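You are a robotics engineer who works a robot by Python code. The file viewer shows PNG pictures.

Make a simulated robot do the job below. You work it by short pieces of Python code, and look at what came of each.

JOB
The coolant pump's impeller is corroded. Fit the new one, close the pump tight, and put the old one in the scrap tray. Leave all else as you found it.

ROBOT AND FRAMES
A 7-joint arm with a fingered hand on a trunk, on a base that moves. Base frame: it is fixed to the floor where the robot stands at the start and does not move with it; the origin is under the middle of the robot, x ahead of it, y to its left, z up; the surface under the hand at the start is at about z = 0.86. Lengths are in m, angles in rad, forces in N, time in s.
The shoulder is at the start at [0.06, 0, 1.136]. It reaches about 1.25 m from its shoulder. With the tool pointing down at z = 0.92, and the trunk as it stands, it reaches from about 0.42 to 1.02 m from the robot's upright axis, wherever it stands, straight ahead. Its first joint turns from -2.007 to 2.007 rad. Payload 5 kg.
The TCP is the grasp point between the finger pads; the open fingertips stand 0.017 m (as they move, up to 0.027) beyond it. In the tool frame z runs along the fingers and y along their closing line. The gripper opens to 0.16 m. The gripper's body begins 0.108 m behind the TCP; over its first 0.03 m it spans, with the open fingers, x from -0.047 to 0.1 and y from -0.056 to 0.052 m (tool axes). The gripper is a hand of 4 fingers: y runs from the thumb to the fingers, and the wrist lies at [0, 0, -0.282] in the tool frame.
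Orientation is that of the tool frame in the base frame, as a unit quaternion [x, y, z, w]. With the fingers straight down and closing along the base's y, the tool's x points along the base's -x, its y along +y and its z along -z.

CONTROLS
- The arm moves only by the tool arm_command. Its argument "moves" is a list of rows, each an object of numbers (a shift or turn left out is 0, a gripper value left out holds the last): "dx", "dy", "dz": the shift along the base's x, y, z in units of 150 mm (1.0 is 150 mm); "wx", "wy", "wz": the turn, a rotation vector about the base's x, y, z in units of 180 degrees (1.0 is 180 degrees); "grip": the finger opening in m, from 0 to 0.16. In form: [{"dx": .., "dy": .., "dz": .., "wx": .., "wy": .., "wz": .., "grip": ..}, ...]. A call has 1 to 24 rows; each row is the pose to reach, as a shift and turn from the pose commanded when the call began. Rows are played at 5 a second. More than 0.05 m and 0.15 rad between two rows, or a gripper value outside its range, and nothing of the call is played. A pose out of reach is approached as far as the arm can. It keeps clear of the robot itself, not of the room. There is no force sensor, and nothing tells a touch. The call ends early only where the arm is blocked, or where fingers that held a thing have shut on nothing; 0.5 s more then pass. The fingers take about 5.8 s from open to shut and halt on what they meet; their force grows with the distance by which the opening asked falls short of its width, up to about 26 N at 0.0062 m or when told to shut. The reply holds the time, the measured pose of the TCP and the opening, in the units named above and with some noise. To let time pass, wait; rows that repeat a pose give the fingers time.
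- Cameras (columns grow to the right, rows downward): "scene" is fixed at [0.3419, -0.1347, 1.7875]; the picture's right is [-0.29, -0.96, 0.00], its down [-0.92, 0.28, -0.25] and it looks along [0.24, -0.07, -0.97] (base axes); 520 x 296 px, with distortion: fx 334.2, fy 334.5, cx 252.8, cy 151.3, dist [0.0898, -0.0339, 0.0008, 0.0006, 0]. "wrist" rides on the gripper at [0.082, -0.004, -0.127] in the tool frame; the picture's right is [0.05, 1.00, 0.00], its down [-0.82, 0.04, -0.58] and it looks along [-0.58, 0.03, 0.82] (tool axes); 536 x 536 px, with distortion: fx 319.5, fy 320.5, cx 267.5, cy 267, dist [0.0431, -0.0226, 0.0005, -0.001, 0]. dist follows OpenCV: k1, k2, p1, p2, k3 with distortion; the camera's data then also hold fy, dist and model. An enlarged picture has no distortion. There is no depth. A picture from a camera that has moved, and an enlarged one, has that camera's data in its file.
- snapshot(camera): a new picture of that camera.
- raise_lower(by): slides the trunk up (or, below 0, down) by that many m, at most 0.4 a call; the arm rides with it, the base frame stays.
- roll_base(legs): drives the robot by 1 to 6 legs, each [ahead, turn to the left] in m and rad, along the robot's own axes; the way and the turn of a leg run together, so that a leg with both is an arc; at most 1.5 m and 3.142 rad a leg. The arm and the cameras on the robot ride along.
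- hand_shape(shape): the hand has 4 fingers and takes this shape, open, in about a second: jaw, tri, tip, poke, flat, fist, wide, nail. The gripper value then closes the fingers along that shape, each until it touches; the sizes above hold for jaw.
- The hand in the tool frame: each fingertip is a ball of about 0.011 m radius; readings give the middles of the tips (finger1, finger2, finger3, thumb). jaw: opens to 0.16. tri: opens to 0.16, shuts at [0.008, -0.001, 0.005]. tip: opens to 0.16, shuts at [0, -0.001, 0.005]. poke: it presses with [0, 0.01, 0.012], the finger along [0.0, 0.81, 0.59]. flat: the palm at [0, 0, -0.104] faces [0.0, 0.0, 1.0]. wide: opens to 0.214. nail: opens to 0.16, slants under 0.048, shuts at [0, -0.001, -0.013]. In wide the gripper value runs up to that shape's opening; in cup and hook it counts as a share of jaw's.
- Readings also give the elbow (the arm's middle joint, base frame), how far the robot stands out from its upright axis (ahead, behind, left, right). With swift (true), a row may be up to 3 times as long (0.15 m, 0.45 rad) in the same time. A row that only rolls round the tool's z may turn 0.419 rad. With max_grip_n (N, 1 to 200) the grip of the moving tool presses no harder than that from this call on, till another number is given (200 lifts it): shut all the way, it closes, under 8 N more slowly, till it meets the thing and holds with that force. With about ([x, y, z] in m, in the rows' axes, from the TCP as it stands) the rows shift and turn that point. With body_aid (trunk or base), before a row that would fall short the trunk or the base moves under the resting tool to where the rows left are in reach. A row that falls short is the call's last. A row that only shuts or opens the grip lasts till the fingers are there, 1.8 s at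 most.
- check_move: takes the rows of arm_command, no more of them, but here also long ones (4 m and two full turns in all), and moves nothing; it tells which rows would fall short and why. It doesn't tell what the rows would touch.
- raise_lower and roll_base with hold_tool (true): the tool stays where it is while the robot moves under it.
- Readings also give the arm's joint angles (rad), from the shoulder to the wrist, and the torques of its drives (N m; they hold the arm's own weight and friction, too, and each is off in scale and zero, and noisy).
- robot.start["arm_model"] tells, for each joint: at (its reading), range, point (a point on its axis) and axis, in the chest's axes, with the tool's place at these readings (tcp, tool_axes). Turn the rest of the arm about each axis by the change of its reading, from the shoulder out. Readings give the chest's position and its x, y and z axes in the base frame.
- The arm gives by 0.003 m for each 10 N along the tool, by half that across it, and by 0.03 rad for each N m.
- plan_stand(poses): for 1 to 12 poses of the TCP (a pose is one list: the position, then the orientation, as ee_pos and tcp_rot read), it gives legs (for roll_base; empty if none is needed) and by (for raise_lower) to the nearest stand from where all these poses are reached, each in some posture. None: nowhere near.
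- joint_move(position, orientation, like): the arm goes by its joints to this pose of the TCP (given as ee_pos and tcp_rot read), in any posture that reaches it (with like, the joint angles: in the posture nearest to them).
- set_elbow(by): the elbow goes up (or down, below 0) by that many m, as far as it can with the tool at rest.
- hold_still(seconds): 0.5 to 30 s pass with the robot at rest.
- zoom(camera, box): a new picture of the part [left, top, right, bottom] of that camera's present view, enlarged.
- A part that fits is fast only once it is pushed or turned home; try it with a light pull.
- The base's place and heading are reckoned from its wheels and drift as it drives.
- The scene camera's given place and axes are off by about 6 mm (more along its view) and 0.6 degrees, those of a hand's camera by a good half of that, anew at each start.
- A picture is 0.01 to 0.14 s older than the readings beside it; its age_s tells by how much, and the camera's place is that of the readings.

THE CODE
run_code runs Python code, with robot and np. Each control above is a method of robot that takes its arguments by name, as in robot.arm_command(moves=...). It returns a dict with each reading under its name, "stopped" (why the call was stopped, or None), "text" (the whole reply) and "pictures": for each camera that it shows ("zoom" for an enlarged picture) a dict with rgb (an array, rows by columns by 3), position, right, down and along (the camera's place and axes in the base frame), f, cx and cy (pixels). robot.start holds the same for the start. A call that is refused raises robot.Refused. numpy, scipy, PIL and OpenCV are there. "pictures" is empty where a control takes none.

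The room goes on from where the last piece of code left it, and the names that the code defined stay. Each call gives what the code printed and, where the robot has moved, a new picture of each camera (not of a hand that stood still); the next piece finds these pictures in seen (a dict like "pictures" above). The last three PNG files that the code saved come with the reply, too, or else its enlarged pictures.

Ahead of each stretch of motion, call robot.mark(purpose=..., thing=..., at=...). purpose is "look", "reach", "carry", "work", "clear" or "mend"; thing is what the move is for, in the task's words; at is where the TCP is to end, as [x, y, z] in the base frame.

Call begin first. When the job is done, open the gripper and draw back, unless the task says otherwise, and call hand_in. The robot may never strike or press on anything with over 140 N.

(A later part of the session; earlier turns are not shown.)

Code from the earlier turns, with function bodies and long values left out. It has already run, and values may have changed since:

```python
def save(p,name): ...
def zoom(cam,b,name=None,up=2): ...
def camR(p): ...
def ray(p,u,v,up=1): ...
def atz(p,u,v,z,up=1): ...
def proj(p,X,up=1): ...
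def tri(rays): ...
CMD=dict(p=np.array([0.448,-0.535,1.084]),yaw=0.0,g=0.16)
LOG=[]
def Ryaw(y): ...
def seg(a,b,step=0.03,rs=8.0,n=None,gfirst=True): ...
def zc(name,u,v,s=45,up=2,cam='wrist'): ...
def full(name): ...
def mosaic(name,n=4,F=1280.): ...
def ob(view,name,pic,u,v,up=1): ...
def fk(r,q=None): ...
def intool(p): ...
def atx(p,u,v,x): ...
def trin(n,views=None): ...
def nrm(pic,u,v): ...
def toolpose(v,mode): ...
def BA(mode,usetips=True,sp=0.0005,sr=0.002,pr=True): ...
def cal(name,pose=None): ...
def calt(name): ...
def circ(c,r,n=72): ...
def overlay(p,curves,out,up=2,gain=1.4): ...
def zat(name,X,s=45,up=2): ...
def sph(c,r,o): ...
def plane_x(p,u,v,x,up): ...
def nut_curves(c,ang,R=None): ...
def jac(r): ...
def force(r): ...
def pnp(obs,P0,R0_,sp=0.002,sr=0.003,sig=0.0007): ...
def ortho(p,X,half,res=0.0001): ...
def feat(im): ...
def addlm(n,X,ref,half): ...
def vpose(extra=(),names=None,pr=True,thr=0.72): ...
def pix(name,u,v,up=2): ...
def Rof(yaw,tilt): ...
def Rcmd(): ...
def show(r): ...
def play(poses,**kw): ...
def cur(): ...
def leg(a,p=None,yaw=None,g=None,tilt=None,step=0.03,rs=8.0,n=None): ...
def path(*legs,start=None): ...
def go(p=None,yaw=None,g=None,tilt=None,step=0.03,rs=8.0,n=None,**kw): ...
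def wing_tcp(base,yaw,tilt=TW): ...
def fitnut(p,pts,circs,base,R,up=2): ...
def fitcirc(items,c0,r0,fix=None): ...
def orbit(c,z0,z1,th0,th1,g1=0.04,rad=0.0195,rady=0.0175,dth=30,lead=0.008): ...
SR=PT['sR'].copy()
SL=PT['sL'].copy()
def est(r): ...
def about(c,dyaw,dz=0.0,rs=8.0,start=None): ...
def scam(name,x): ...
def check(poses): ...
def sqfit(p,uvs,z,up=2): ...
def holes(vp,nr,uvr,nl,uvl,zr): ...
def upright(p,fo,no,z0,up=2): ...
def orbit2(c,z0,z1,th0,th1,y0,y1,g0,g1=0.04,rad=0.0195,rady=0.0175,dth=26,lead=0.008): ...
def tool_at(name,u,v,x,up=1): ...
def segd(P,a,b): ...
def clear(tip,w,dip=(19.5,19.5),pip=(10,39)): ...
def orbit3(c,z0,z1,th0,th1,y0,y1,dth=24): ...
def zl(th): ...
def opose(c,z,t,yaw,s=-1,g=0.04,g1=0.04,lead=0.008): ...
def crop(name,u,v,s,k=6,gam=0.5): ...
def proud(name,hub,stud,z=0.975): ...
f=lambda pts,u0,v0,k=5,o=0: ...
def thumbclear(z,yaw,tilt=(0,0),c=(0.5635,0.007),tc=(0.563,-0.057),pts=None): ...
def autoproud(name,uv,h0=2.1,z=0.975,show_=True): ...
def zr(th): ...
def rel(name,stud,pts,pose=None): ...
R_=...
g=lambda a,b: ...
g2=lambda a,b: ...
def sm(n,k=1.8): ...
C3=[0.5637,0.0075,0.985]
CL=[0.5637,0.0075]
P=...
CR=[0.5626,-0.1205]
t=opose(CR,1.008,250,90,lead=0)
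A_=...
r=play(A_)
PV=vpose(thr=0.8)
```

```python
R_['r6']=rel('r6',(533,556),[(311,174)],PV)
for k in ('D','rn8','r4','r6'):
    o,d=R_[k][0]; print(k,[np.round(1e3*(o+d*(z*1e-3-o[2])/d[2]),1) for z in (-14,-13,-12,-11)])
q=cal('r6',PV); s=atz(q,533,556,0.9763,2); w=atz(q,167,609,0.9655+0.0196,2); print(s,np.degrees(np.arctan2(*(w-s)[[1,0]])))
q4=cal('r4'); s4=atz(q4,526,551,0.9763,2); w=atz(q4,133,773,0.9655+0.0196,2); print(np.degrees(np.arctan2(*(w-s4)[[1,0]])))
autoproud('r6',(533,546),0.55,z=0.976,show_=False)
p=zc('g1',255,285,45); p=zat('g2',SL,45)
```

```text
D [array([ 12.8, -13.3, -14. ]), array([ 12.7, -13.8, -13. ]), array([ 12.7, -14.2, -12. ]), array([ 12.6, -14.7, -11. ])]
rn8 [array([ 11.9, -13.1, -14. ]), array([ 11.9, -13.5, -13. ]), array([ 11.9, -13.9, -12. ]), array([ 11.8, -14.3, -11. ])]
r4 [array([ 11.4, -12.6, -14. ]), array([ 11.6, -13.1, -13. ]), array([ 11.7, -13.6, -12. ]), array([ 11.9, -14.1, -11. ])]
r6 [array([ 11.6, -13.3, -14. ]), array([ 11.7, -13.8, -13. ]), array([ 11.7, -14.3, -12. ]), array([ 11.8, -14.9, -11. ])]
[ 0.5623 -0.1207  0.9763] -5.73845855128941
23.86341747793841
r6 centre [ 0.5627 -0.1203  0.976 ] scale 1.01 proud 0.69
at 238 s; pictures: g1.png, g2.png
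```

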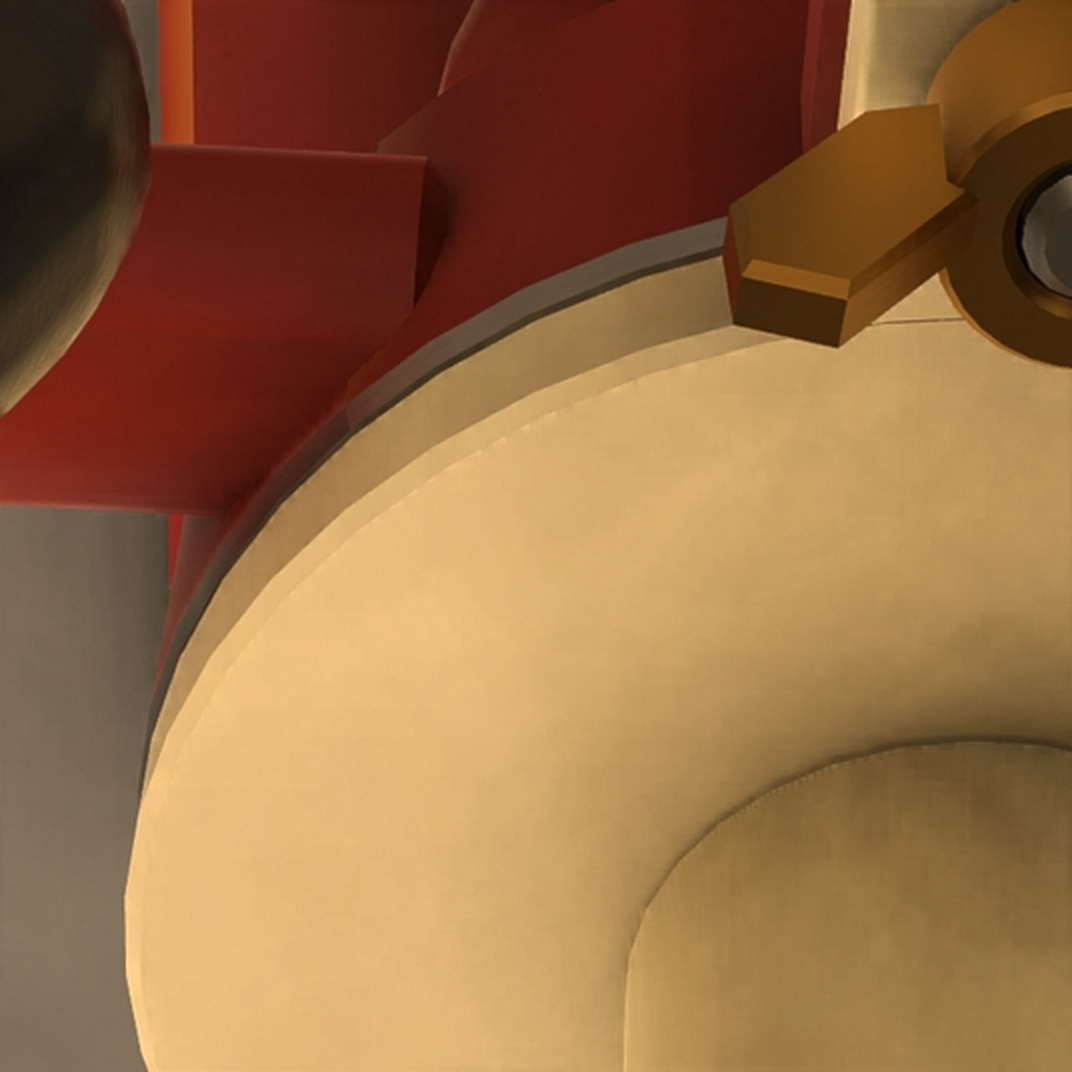

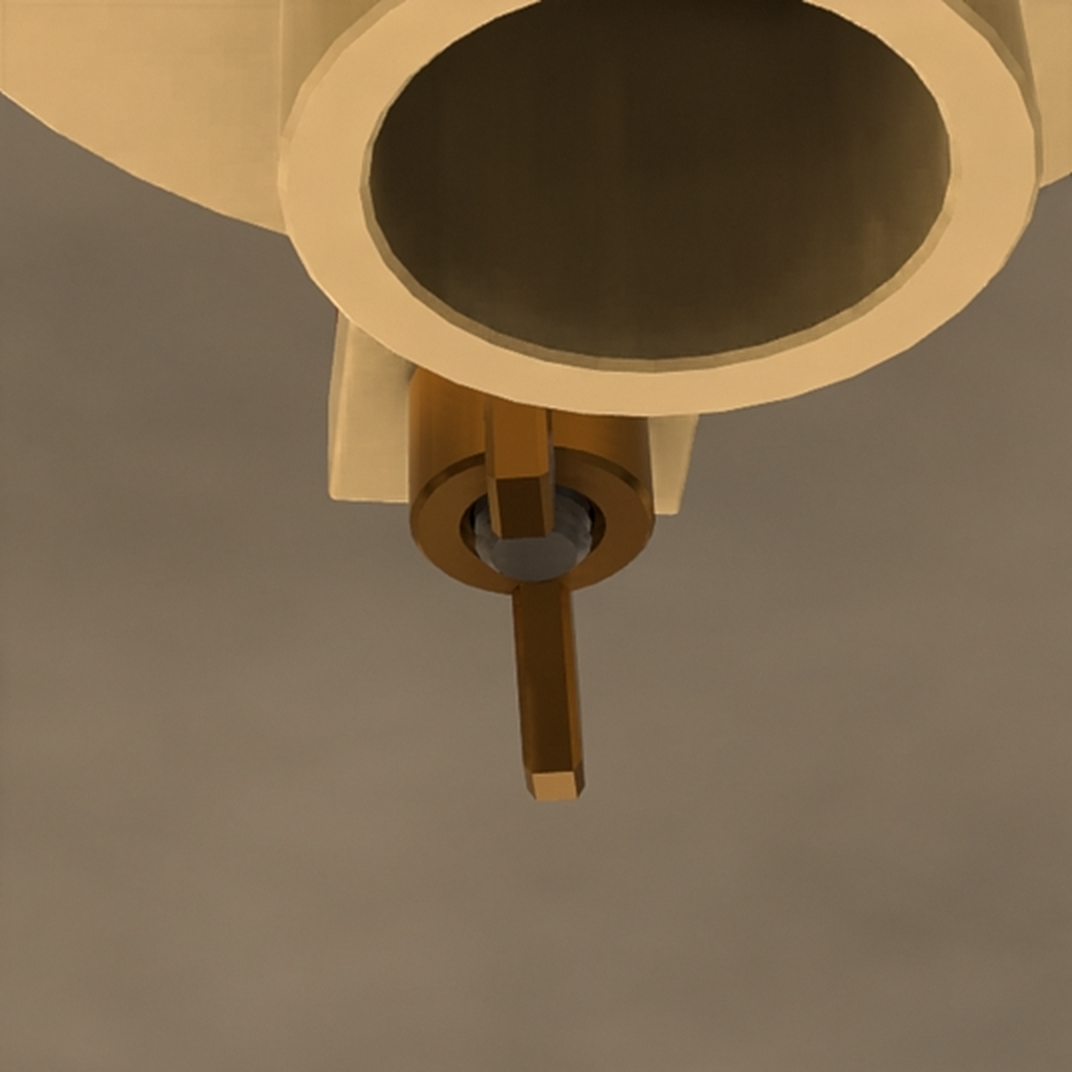

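```python
def opose(c,z,t,yaw,s=-1,g=0.04,g1=0.04,lead=0.007):
    ty=Ryaw(yaw).apply([0,1,0]); a0=yaw+90; th=np.radians(t)
    ph=(s*(t-a0)+180)%360   # 0 = finger on the thumb's side of the stud
    b=np.interp(ph,[0,135,195,250,330,360],[0,0,1,1,0,0])
    k=np.interp(ph,[0,40,90,270,320,360],[1,1,0,0,1,1])
    u=np.array([np.cos(th),np.sin(th),0]); a=u@ty
    d=(0.0195+0.001*k)*u-0.002*max(a,0)*ty-lead*b*ty
    return (np.array([c[0],c[1],z+0.003*k])+d-ty*(g/2+0.0112),yaw,g1,np.zeros(2))
CMD['p']=CMD['p']+np.array([-0.0012,-0.0016,-0.0005])
CR=[0.5626,-0.1211]
def zr(th): return 0.9843-(216-th)/360*0.00125
t=opose(CR,zr(235),235,90)
A_=leg(cur(),p=t[0],n=3)+orbit3(CR,zr(235),zr(175),235,175,90,90,dth=20)
robot.mark(purpose='work',thing='right wing nut',at=[0.5626,-0.1211,0.984])
r=play(A_)
p=zat('r7',SR,45); PV=vpose(thr=0.8)
```

```text
t 239.8 stop None cmd [ 0.5822 -0.1194  0.9842] 90.0 [0. 0.] ee err [ 0.3 -2.6  2.4] fk err [ 0.5 -1.8  1.3] rot [-0.54  0.12  0.37] open 0.0443 F [-3.4 -4.4]
   q [ 1.223  0.829  1.356  2.105 -0.969  1.079 -2.508] tau [ -2.03 -23.65  13.96  -9.22   0.42  -1.37   0.1 ] tips [-0.0005  0.0354  0.0069 -0.0002 -0.0327  0.0041]
vpose [ 0.5816 -0.1219  0.9852] vs cmd [-0.6 -2.5  1. ] vs est [-0.9 -0.2 -1. ] rot [-0.52  0.13  0.28] [('bRfar 0.89', 0.6), ('bRnear 0.94', 1.0), ('lab2 0.86', 0.5), ('txt0 0.99', 0.2), ('k1 0.99', 0.3)]
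at 240 s; pictures: scene, wrist, r7.png
```

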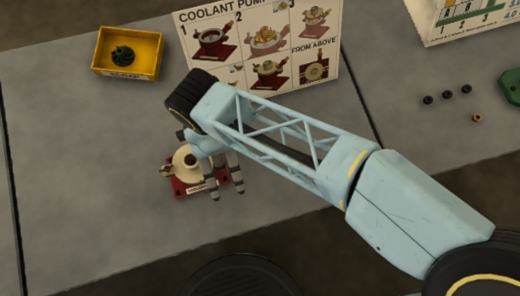

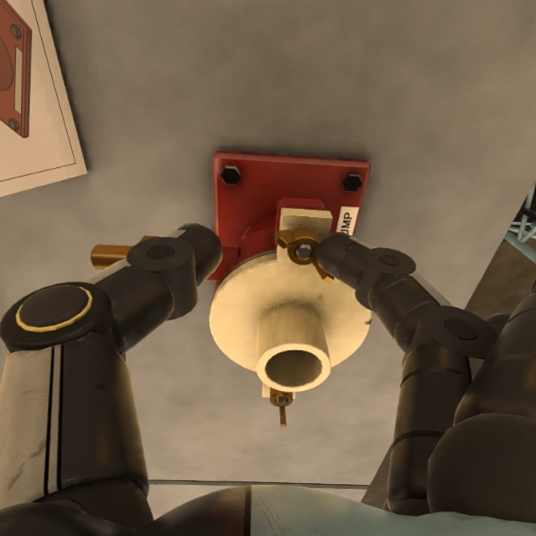

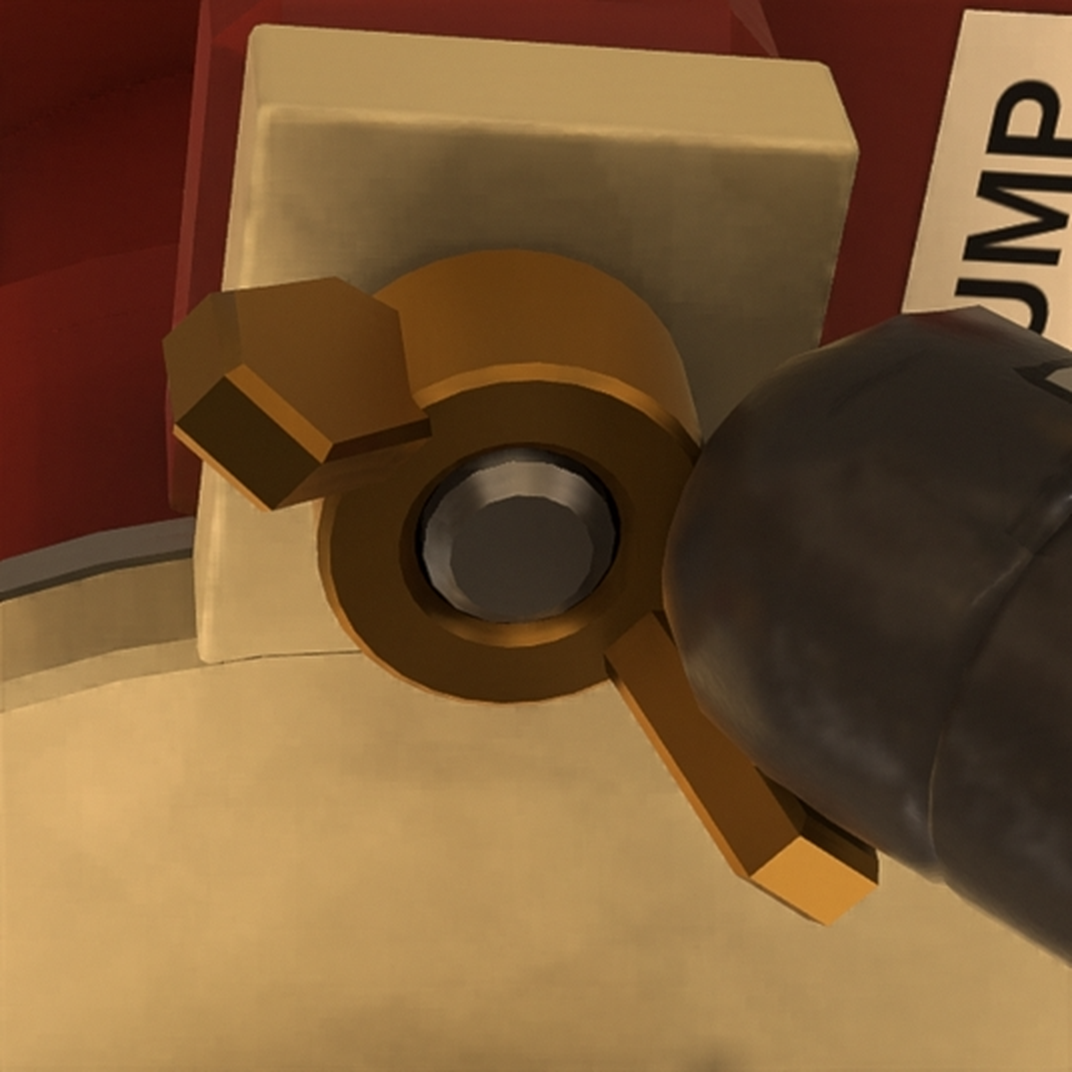

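```python
CMD['p']=CMD['p']+np.array([0,-0.0008,0.0005])
r=play(orbit3(CR,zr(175),zr(-140),175,-140,90,90,dth=22.5))
p=zat('r8',SR,45); PV=vpose(thr=0.8)
```

```text
t 243.0 stop None cmd [ 0.581  -0.1336  0.9831] 90.0 [0. 0.] ee err [ 1.8 -0.8  1.4] fk err [ 3.2 -1.1  0.7] rot [-0.39 -0.11  0.2 ] open 0.041 F [ 1.9 -3.9]
   q [ 1.243  0.834  1.351  2.098 -0.974  1.075 -2.531] tau [ -1.26 -24.88  12.85  -6.73   1.12  -0.05  -0.02] tips [ 0.0002  0.0316  0.0064 -0.0002 -0.0327  0.0041]
vpose [ 0.5822 -0.1348  0.983 ] vs cmd [ 1.2 -1.1 -0.1] vs est [-1.2 -0.2 -1.2] rot [-0.37 -0.07  0.13] [('bRfar 0.86', 0.6), ('bRnear 0.93', 0.8), ('lab2 0.86', 0.2), ('txt0 0.82', 0.5), ('k1 0.97', 0.3)]
at 243 s; pictures: scene, wrist, r8.png
```

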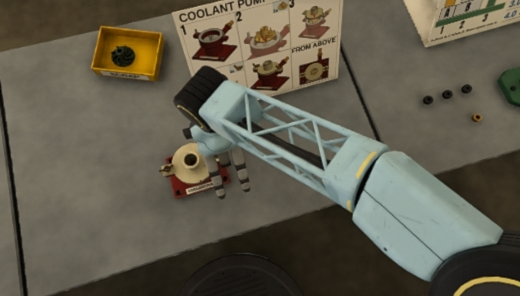

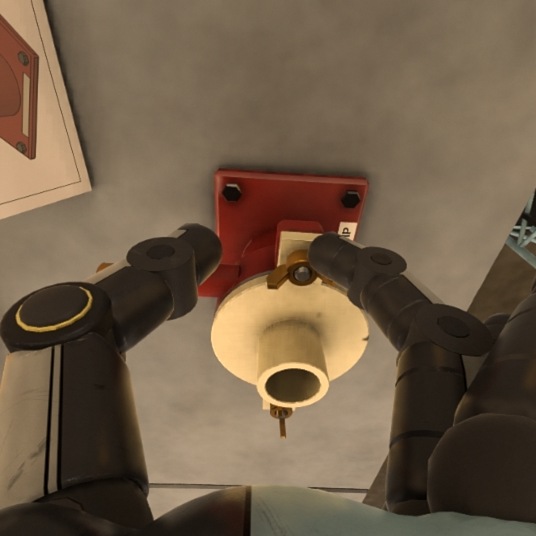

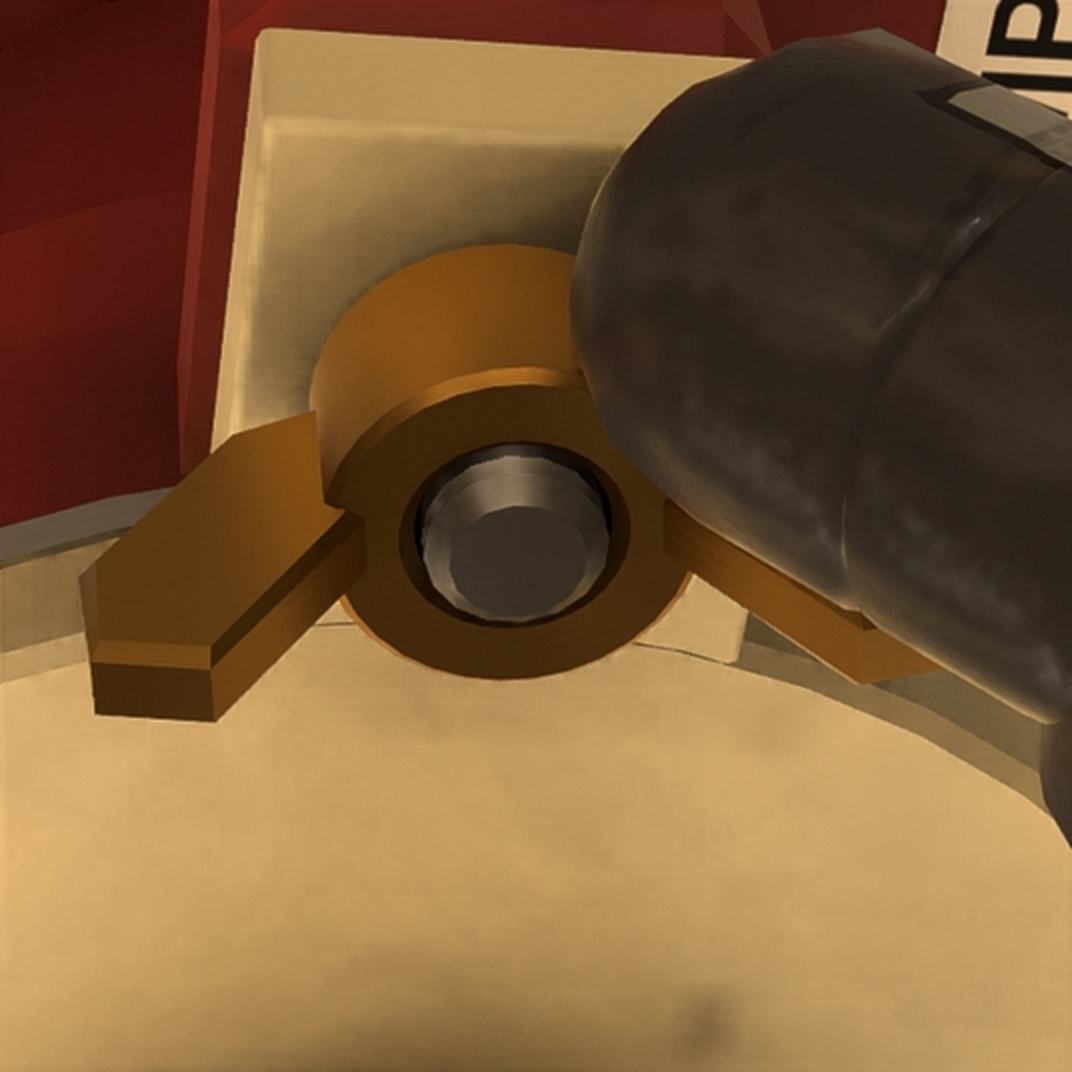

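```python
autoproud('r8',(514,532),1.9,z=0.975,show_=False)
def fclear(z,yaw,tilt,pts,c=(0.5626,-0.1211),tc=(0.5624,-0.0573)):
    R=Rof(yaw,tilt); P=np.r_[c,z]; rim=circ([tc[0],tc[1],0.996],0.021,180)
    a,b,e=[P+R.apply(x) for x in pts]
    return float(round(1e3*min(segd(rim,a,b)-0.011,segd(rim,b,e)-0.012),1))
FG=[np.array([0,0.019,0.006]),np.array([0,0.0365,-0.013]),np.array([0,0.05,-0.051])]
for tx in (0,-5,-10,-12): print(tx,[fclear(0.9842,y,(tx,0),FG) for y in (50,40,30,20,10,0)])
P=orbit3(CR,zr(-140),zr(-186),-140,-186,90,97,dth=16)
C2=[0.5622,-0.1203,0.9842]
Q_=leg(P[-1],p=C2,yaw=104,g=0.0155,n=5)
r=play(P+Q_)
p=zat('r9',SR,45); PV=vpose(thr=0.8)
```

```text
r8 centre [ 0.5634 -0.1202  0.975 ] scale 1.016 proud 1.87
0 [16.0, 9.7, 3.9, -1.1, -4.5, -5.7]
-5 [16.4, 10.5, 5.1, 0.7, -2.3, -3.3]
-10 [17.3, 11.8, 6.9, 3.0, 0.5, -0.3]
-12 [17.7, 12.4, 7.7, 4.1, 1.7, 1.0]
t 245.1 stop None cmd [ 0.5622 -0.1203  0.9842] 104.0 [0. 0.] ee err [1.1 0.  1.6] fk err [1.3 2.  2.2] rot [-0.27 -0.38  0.28] open 0.0193 F [0.6 0.1]
   q [ 1.278  0.86   1.417  2.155 -1.009  1.094 -2.71 ] tau [ -1.16 -24.43  10.08  -7.94   0.13   0.3   -0.11] tips [ 0.      0.0156  0.0029 -0.0006 -0.0101  0.0001]
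vpose [ 0.5635 -0.1191  0.985 ] vs cmd [1.3 1.2 0.8] vs est [ 0.2  0.3 -1.1] rot [-0.23 -0.37  0.23] [('bRfar 0.89', 0.5), ('bRnear 0.95', 1.2), ('lab2 0.86', 0.3), ('txt0 0.99', 0.6), ('k1 1.00', 0.2)]
at 245 s; pictures: scene, wrist, r9.png
```

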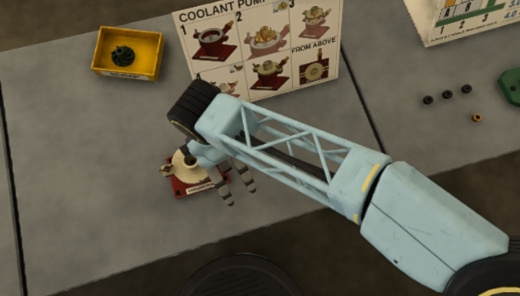

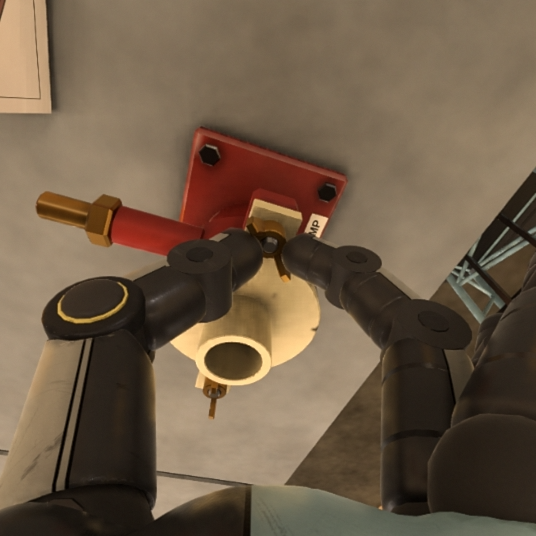

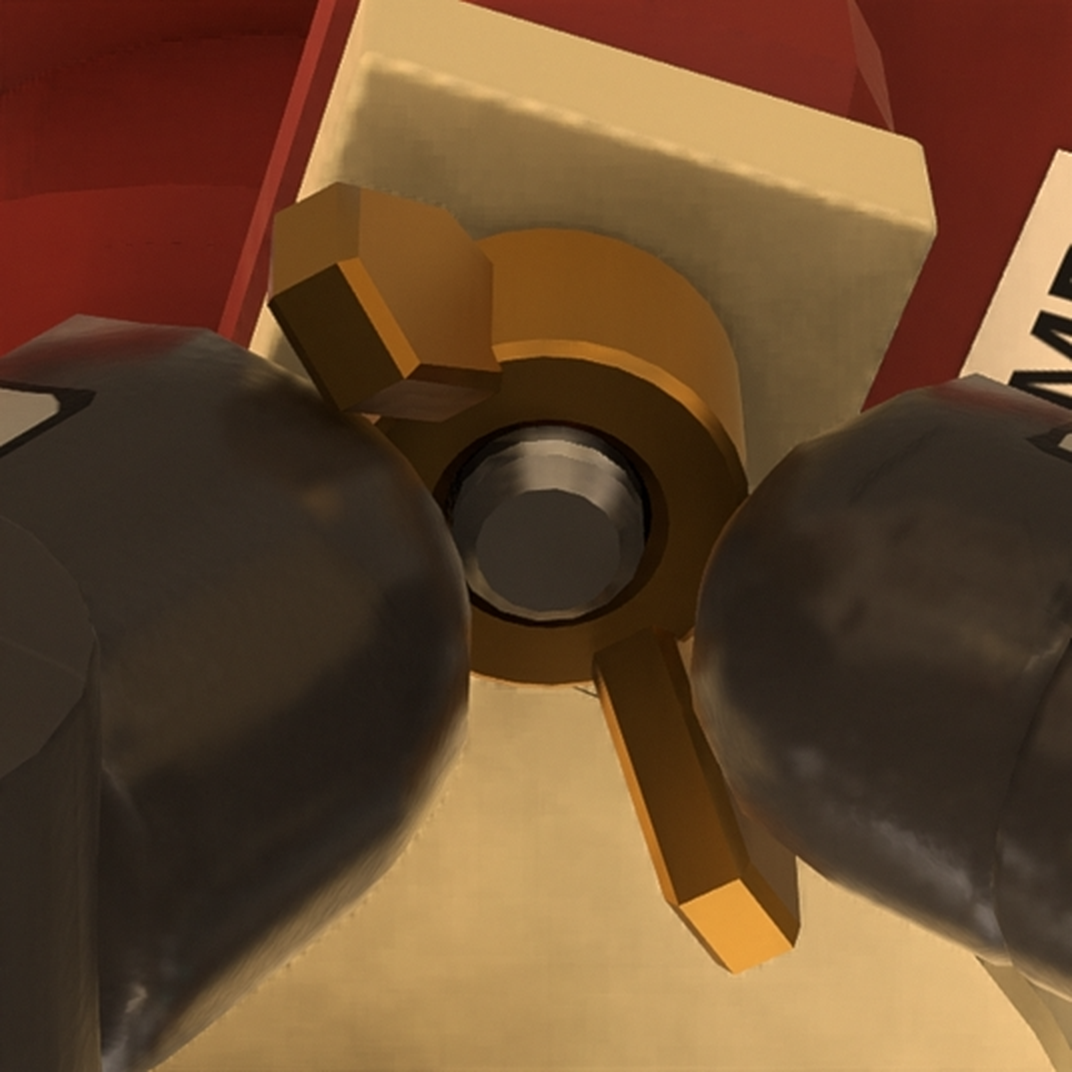

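```python
C2=[0.5620,-0.1212,0.9832]
r=go(p=C2,yaw=60,rs=8)
p=zat('r9',SR,45); PV=vpose(thr=0.8)
```

```text
t 246.9 stop None cmd [ 0.562  -0.1212  0.9832] 60.0 [0. 0.] ee err [ 2.1 -0.6  0.8] fk err [3.2 1.4 1.6] rot [-0.14 -0.13  0.33] open 0.0159 F [2.9 1.1]
   q [ 1.229  0.719  1.286  2.15  -0.88   0.967 -2.053] tau [  1.19 -22.75   9.45  -8.66   0.2    1.02  -0.07] tips [-0.0002  0.0188  0.0047  0.0002 -0.0161  0.0031]
vpose [ 0.5644 -0.1214  0.9838] vs cmd [ 2.4 -0.2  0.6] vs est [-0.2 -0.5 -0.6] rot [-0.11 -0.07  0.28] [('bRfar 0.82', 0.5), ('bRnear 0.93', 2.1), ('lab2 0.94', 0.8), ('txt0 1.00', 0.5), ('k1 0.98', 0.2)]
at 247 s; pictures: scene, wrist, r9.png
```

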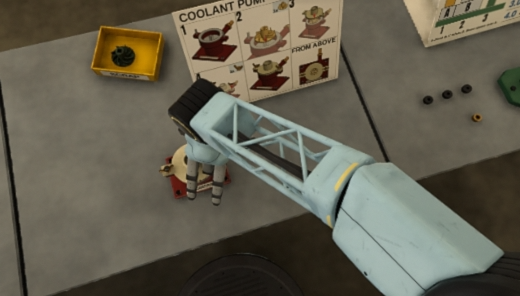

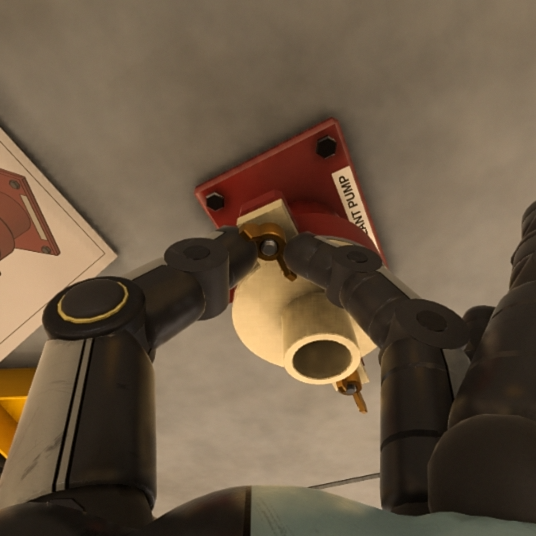

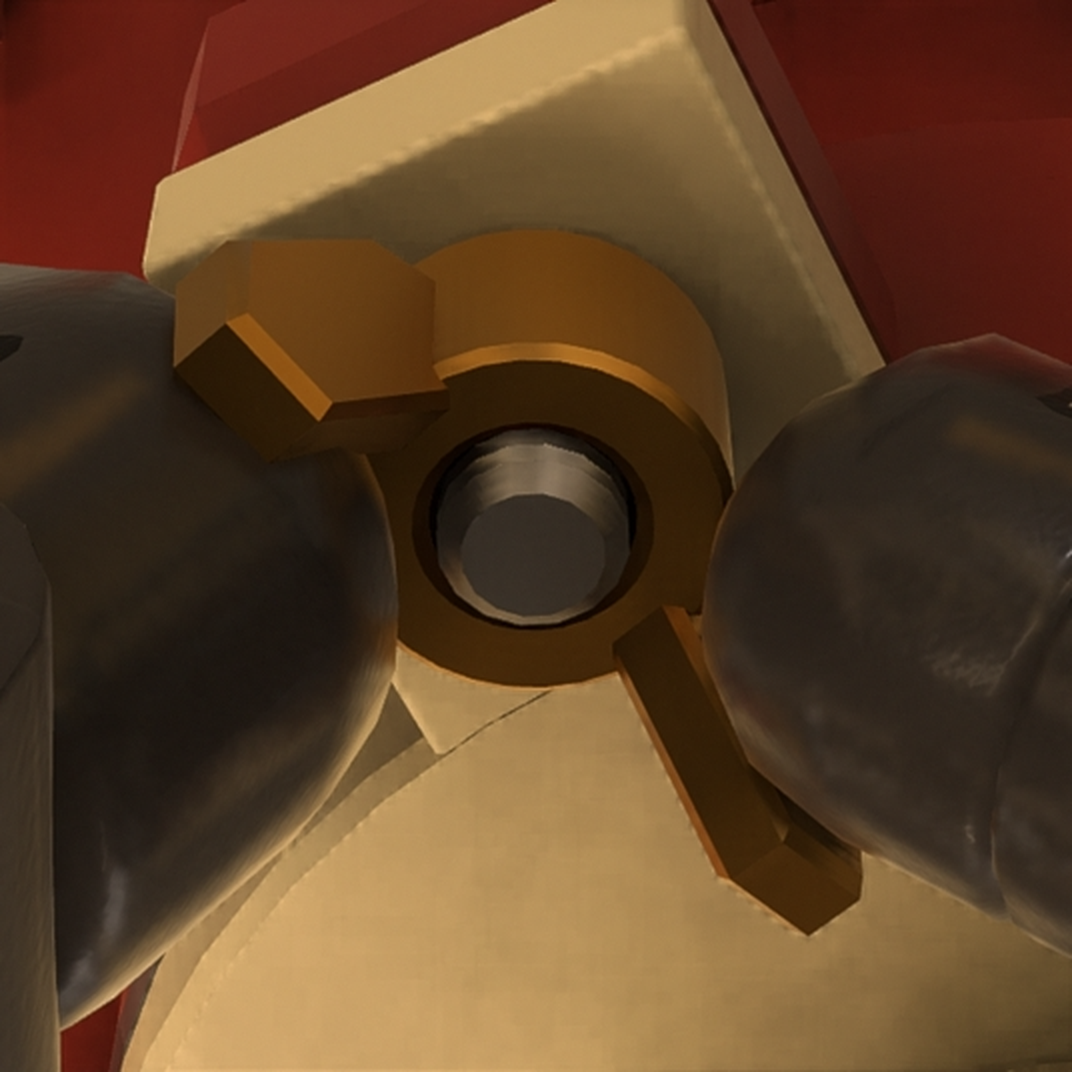

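```python
C2=[0.5612,-0.1212,0.9835]
r=play(path(dict(p=C2,yaw=15,tilt=[-11,0],n=6),dict(yaw=-15,n=4),dict(yaw=-48,tilt=[0,0],n=5)))
p=zat('r9',SR,45)
```

```text
t 250.4 stop None cmd [ 0.5612 -0.1212  0.9835] -48.0 [0. 0.] ee err [ 2.8 -1.5  0. ] fk err [ 2.7 -0.3  1.7] rot [ 0.22 -0.35  0.93] open 0.0175 F [ 3.8 -4.7]
   q [ 0.934  0.424  0.819  2.152 -0.456  0.738 -0.564] tau [ -1.   -21.82   5.71  -7.15   1.06   0.96   0.42] tips [ 0.0002  0.02    0.0051 -0.0004 -0.0193  0.0039]
at 250 s; pictures: scene, wrist, r9.png
```

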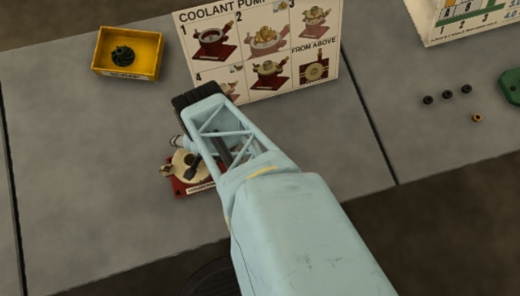

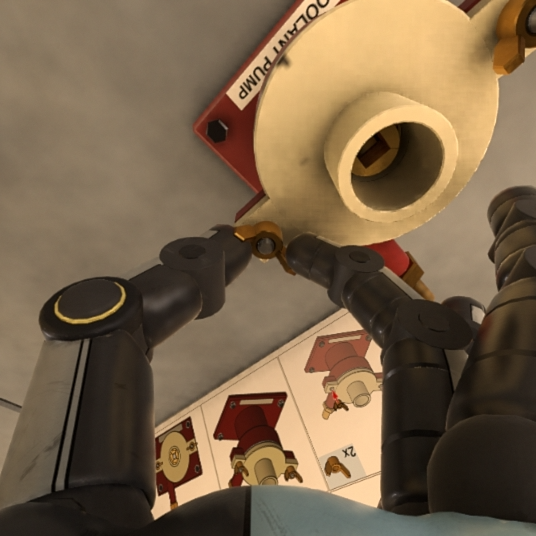

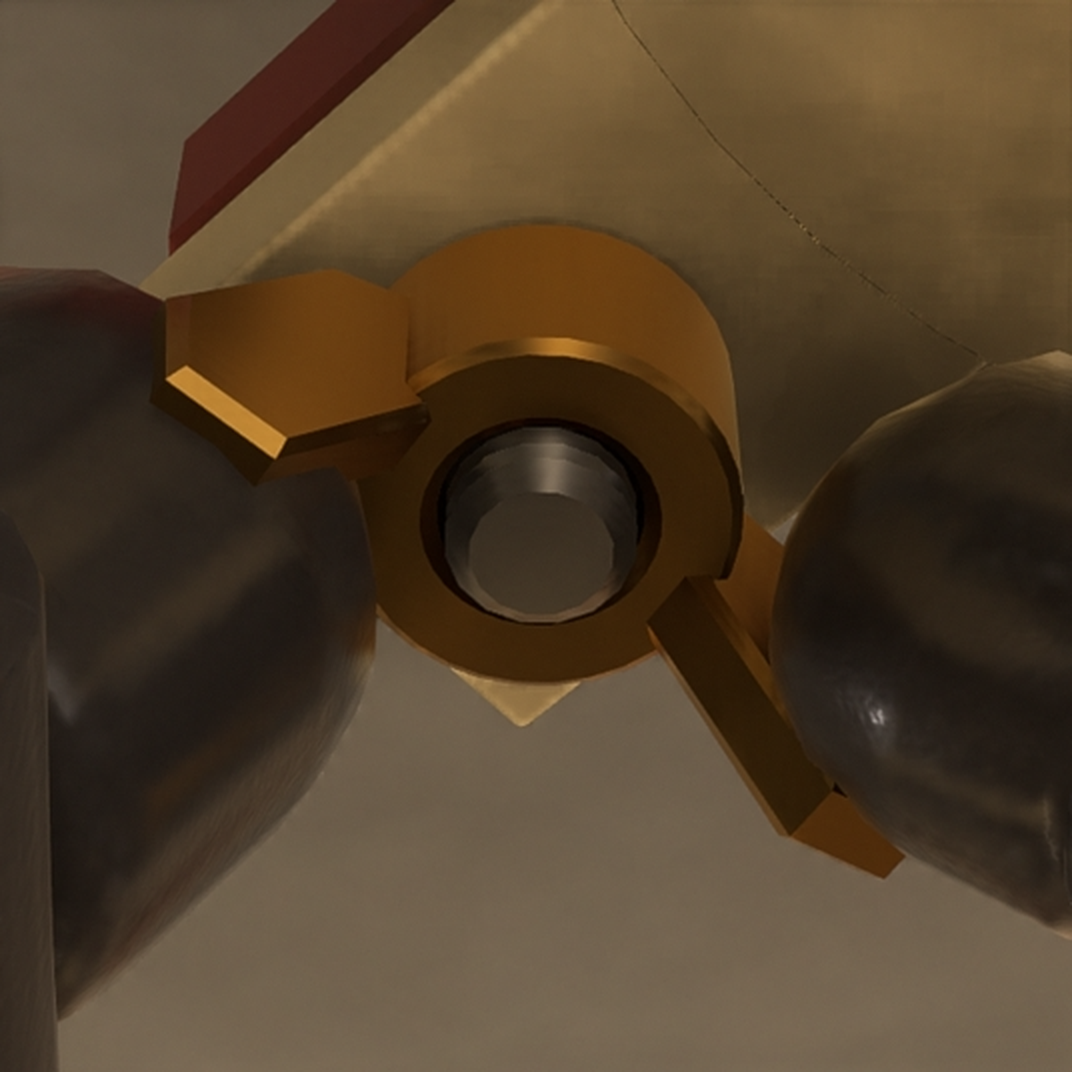

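```python
upright(cal('r9'),(905,857),(160,390),0.9635); autoproud('r9',(541,522),2.5,z=0.975,show_=False)
r=go(p=[0.5608,-0.1208,0.9832],yaw=-57,n=2)
p=zat('r10',SR,45); autoproud('r10',(541,522),2.5,z=0.975,show_=False)
```

```text
upright nut base [ 0.5627 -0.1206  0.9643] 9.0
r9 centre [ 0.5628 -0.1211  0.975 ] scale 1.006 proud 2.38
t 251.3 stop None cmd [ 0.5608 -0.1208  0.9832] -57.0 [0. 0.] ee err [ 3.2 -2.   0.2] fk err [ 2.6 -1.3  2. ] rot [-0.01 -0.01  1.08] open 0.0169 F [ 2.4 -8.5]
   q [ 0.909  0.417  0.792  2.15  -0.445  0.738 -0.419] tau [ -1.23 -21.27   5.89  -7.69   1.71   0.4    0.59] tips [ 0.0002  0.02    0.0051 -0.0004 -0.0193  0.0039]
r10 centre [ 0.5626 -0.1213  0.975 ] scale 1.006 proud 2.38
at 251 s; pictures: scene, wrist, r10.png
```

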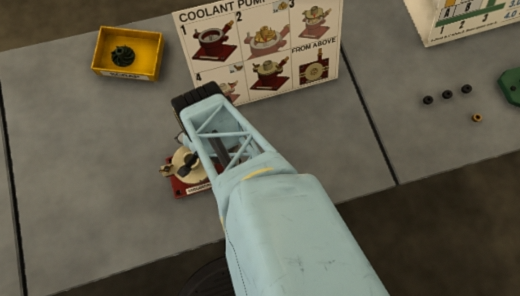

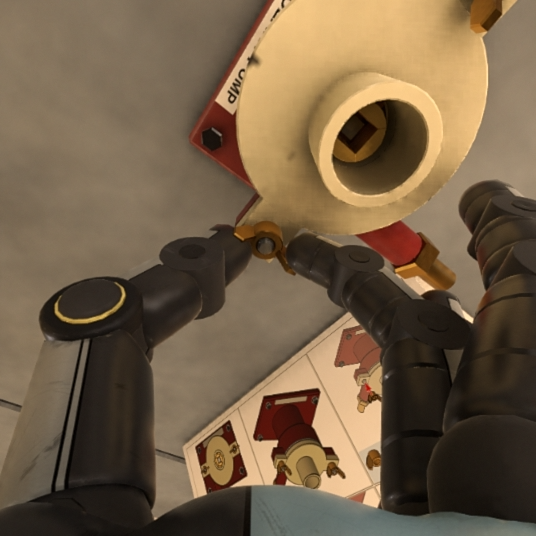

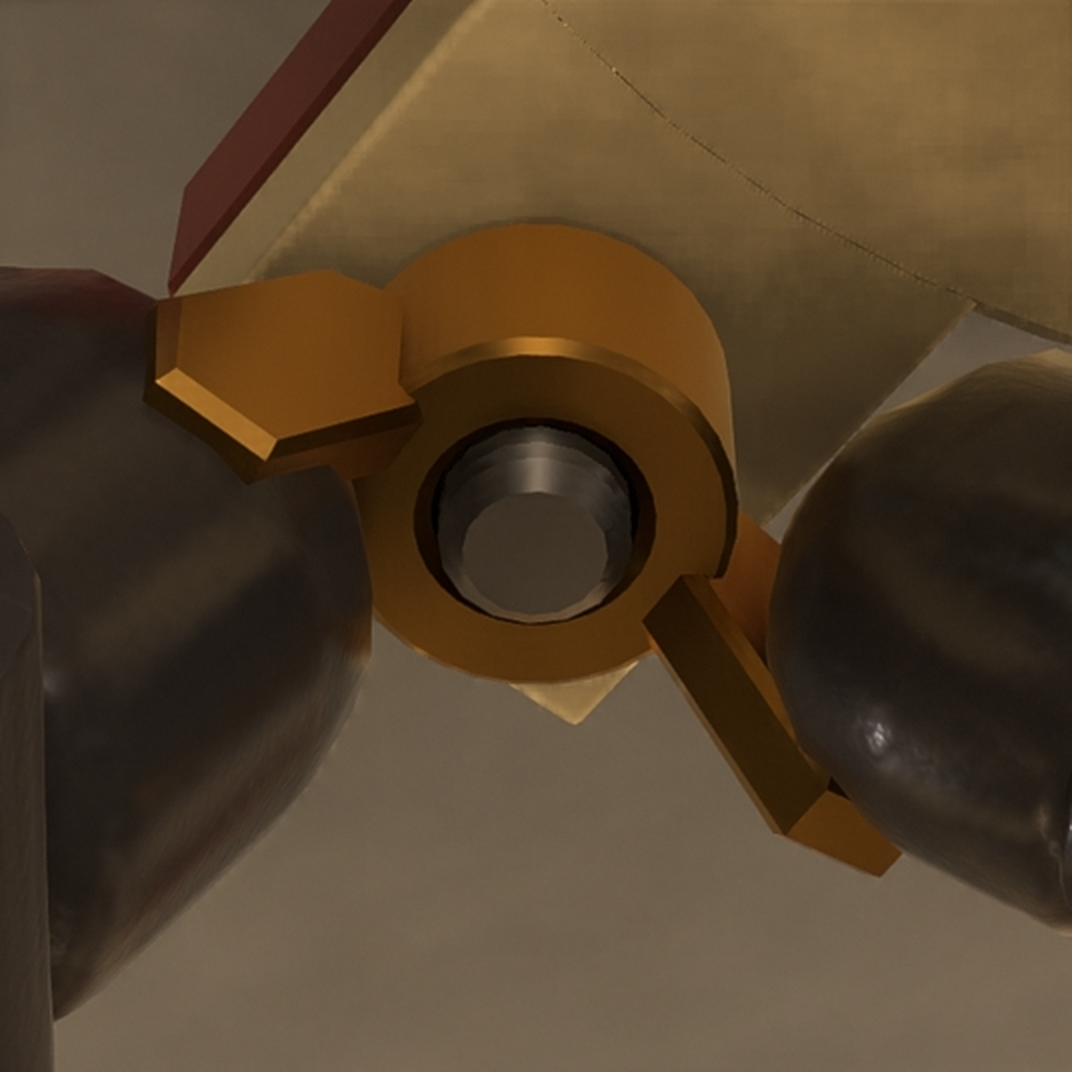

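```python
robot.mark(purpose='clear',thing='right wing nut',at=[0.561,-0.121,1.022])
r=play(path(dict(p=[0.5612,-0.1212,0.986],yaw=-49,n=1),dict(p=[0.5612,-0.1212,1.022],yaw=-33,n=2)))
robot.mark(purpose='reach',thing='left wing nut',at=[0.563,0.007,0.984])
if not r['stopped']: r=play(path(dict(p=[0.562,0.007,1.022],yaw=60,n=11),dict(p=[0.562,0.007,1.008],yaw=68,n=1)))
p=zat('m5',SL,45)
```

```text
t 252.5 stop None cmd [ 0.5612 -0.1212  1.022 ] -33.0 [0. 0.] ee err [ 0.6 -0.8  0.2] fk err [-0.4 -0.2  0.9] rot [0.19 0.25 0.17] open 0.0146 F [-0.3 -0.9]
   q [ 1.035  0.393  0.939  2.124 -0.428  0.831 -0.833] tau [ -0.56 -19.68   4.37 -11.71   0.22   0.02  -0.17] tips [ 0.0004  0.0183  0.0072 -0.0003 -0.0203  0.0042]
t 255.5 stop None cmd [0.562 0.007 1.008] 68.0 [0. 0.] ee err [3.4 2.3 1.9] fk err [3.8 2.1 1.2] rot [-0.15 -0.08  0.38] open 0.0146 F [ 0.4 -0.2]
   q [ 1.028  0.651  1.333  2.164 -0.798  0.974 -1.995] tau [ -0.25 -21.77  11.21 -10.8    0.15   0.2   -0.07] tips [ 0.0004  0.0183  0.0072 -0.0003 -0.0203  0.0042]
at 255 s; pictures: scene, wrist, m5.png
```

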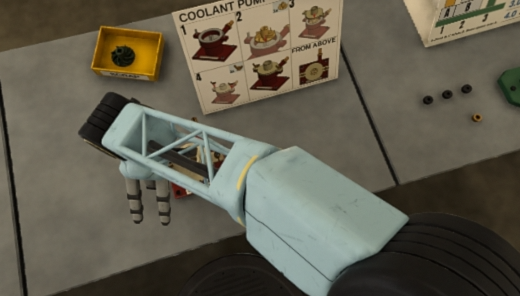

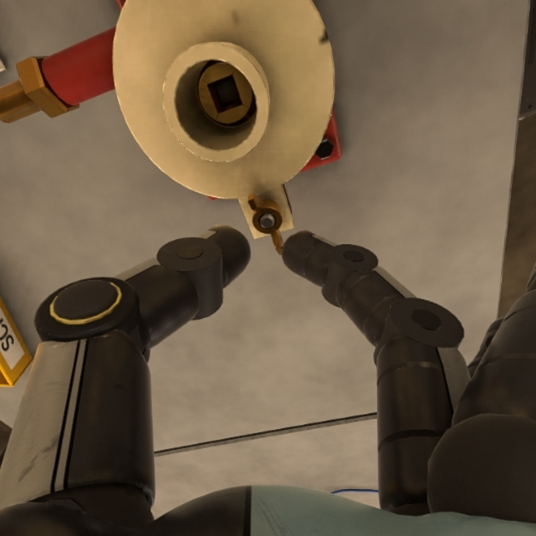

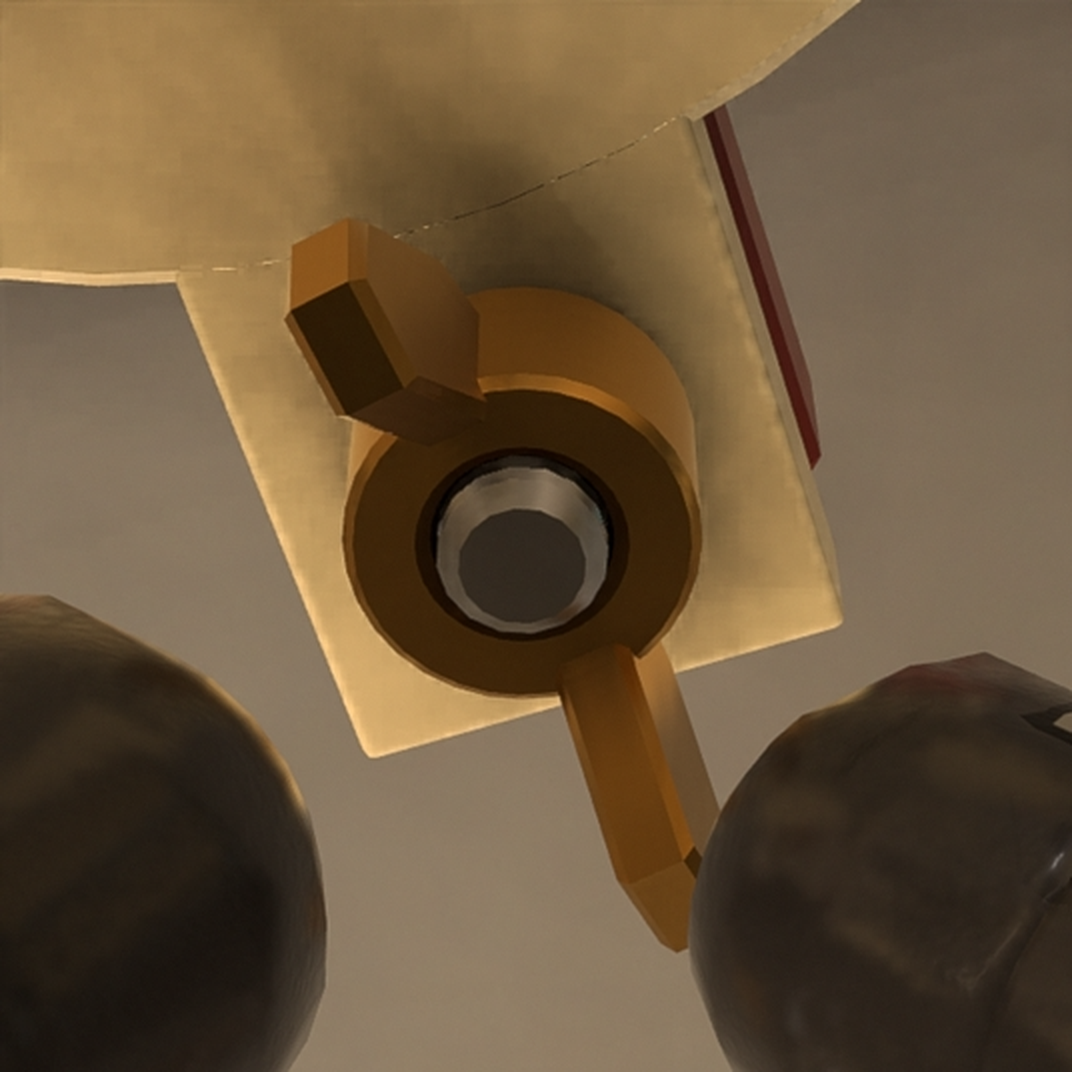

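```python
q=cal('m5'); s=atz(q,522,544,0.9745,2); P,R=est(LOG[-1][1]); print('stud',s,'tcp',P)
CMD['p']=CMD['p']+np.array([0.0022,0.0012,0.0012])
C3=np.r_[s[:2]+[-0.0004,0],0.9842]; print(C3)
robot.mark(purpose='work',thing='left wing nut',at=[float(v) for v in C3])
r=play(path(dict(p=C3,n=3),dict(yaw=32,tilt=[3,0],n=5)))
p=zat('m6',SL,45)
```

```text
stud [0.5644 0.0072 0.9745] tcp [0.5656 0.0092 1.0096]
[0.564  0.0072 0.9842]
t 257.5 stop None cmd [0.564  0.0072 0.9842] 32.0 [3. 0.] ee err [ 0.9  0.7 -1.8] fk err [-0.3  3.4 -1. ] rot [-0.28  0.05  0.4 ] open 0.0185 F [5.2 3.8]
   q [ 0.883  0.532  1.121  2.203 -0.756  0.824 -1.4  ] tau [  2.72 -20.98   4.48  -8.16   0.19   1.96   0.24] tips [ 0.      0.0211  0.0071 -0.0003 -0.021   0.0041]
at 257 s; pictures: scene, wrist, m6.png
```

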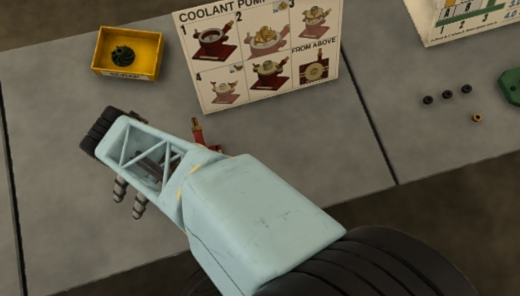

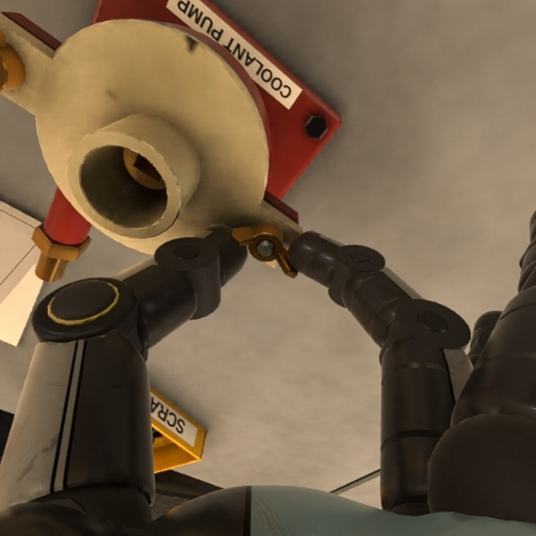

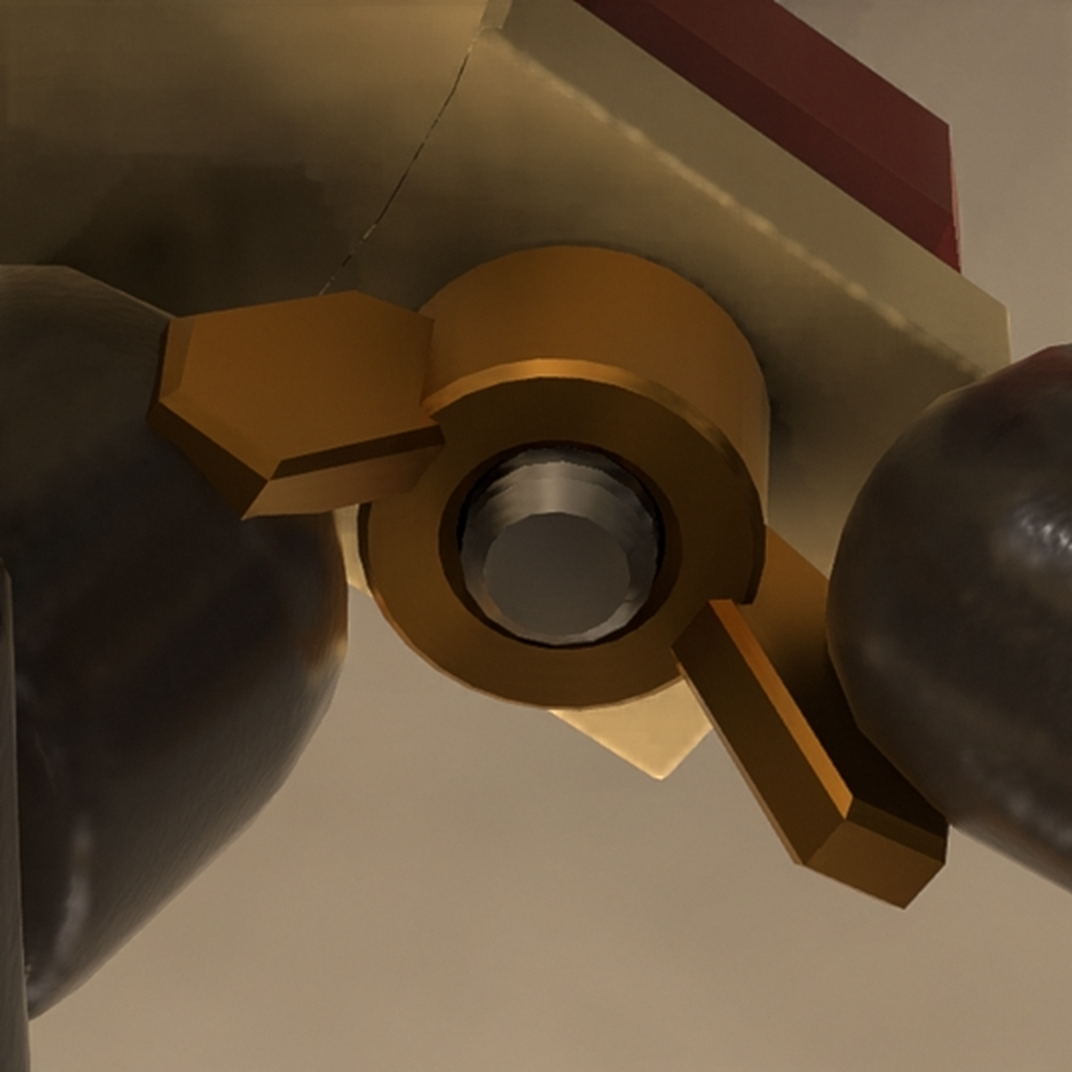

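```python
upright(cal('m6'),(924,886),(154,410),0.9635)
r=go(p=[0.5646,0.0068,0.985],yaw=12,tilt=[6,0],n=4)
p=zat('m6',SL,45)
```

```text
upright nut base [0.5632 0.0075 0.9645] 90.4
t 258.8 stop None cmd [0.5646 0.0068 0.985 ] 12.0 [6. 0.] ee err [-0.2 -0.5 -2.7] fk err [-0.   1.6 -2. ] rot [0.01 0.41 0.55] open 0.0179 F [2.  3.6]
   q [ 0.78   0.482  1.014  2.192 -0.724  0.826 -1.07 ] tau [  1.82 -23.52   3.4   -9.76  -0.23   1.25   0.42] tips [-0.0002  0.0211  0.0063 -0.0009 -0.0201  0.0049]
at 259 s; pictures: scene, wrist, m6.png
```

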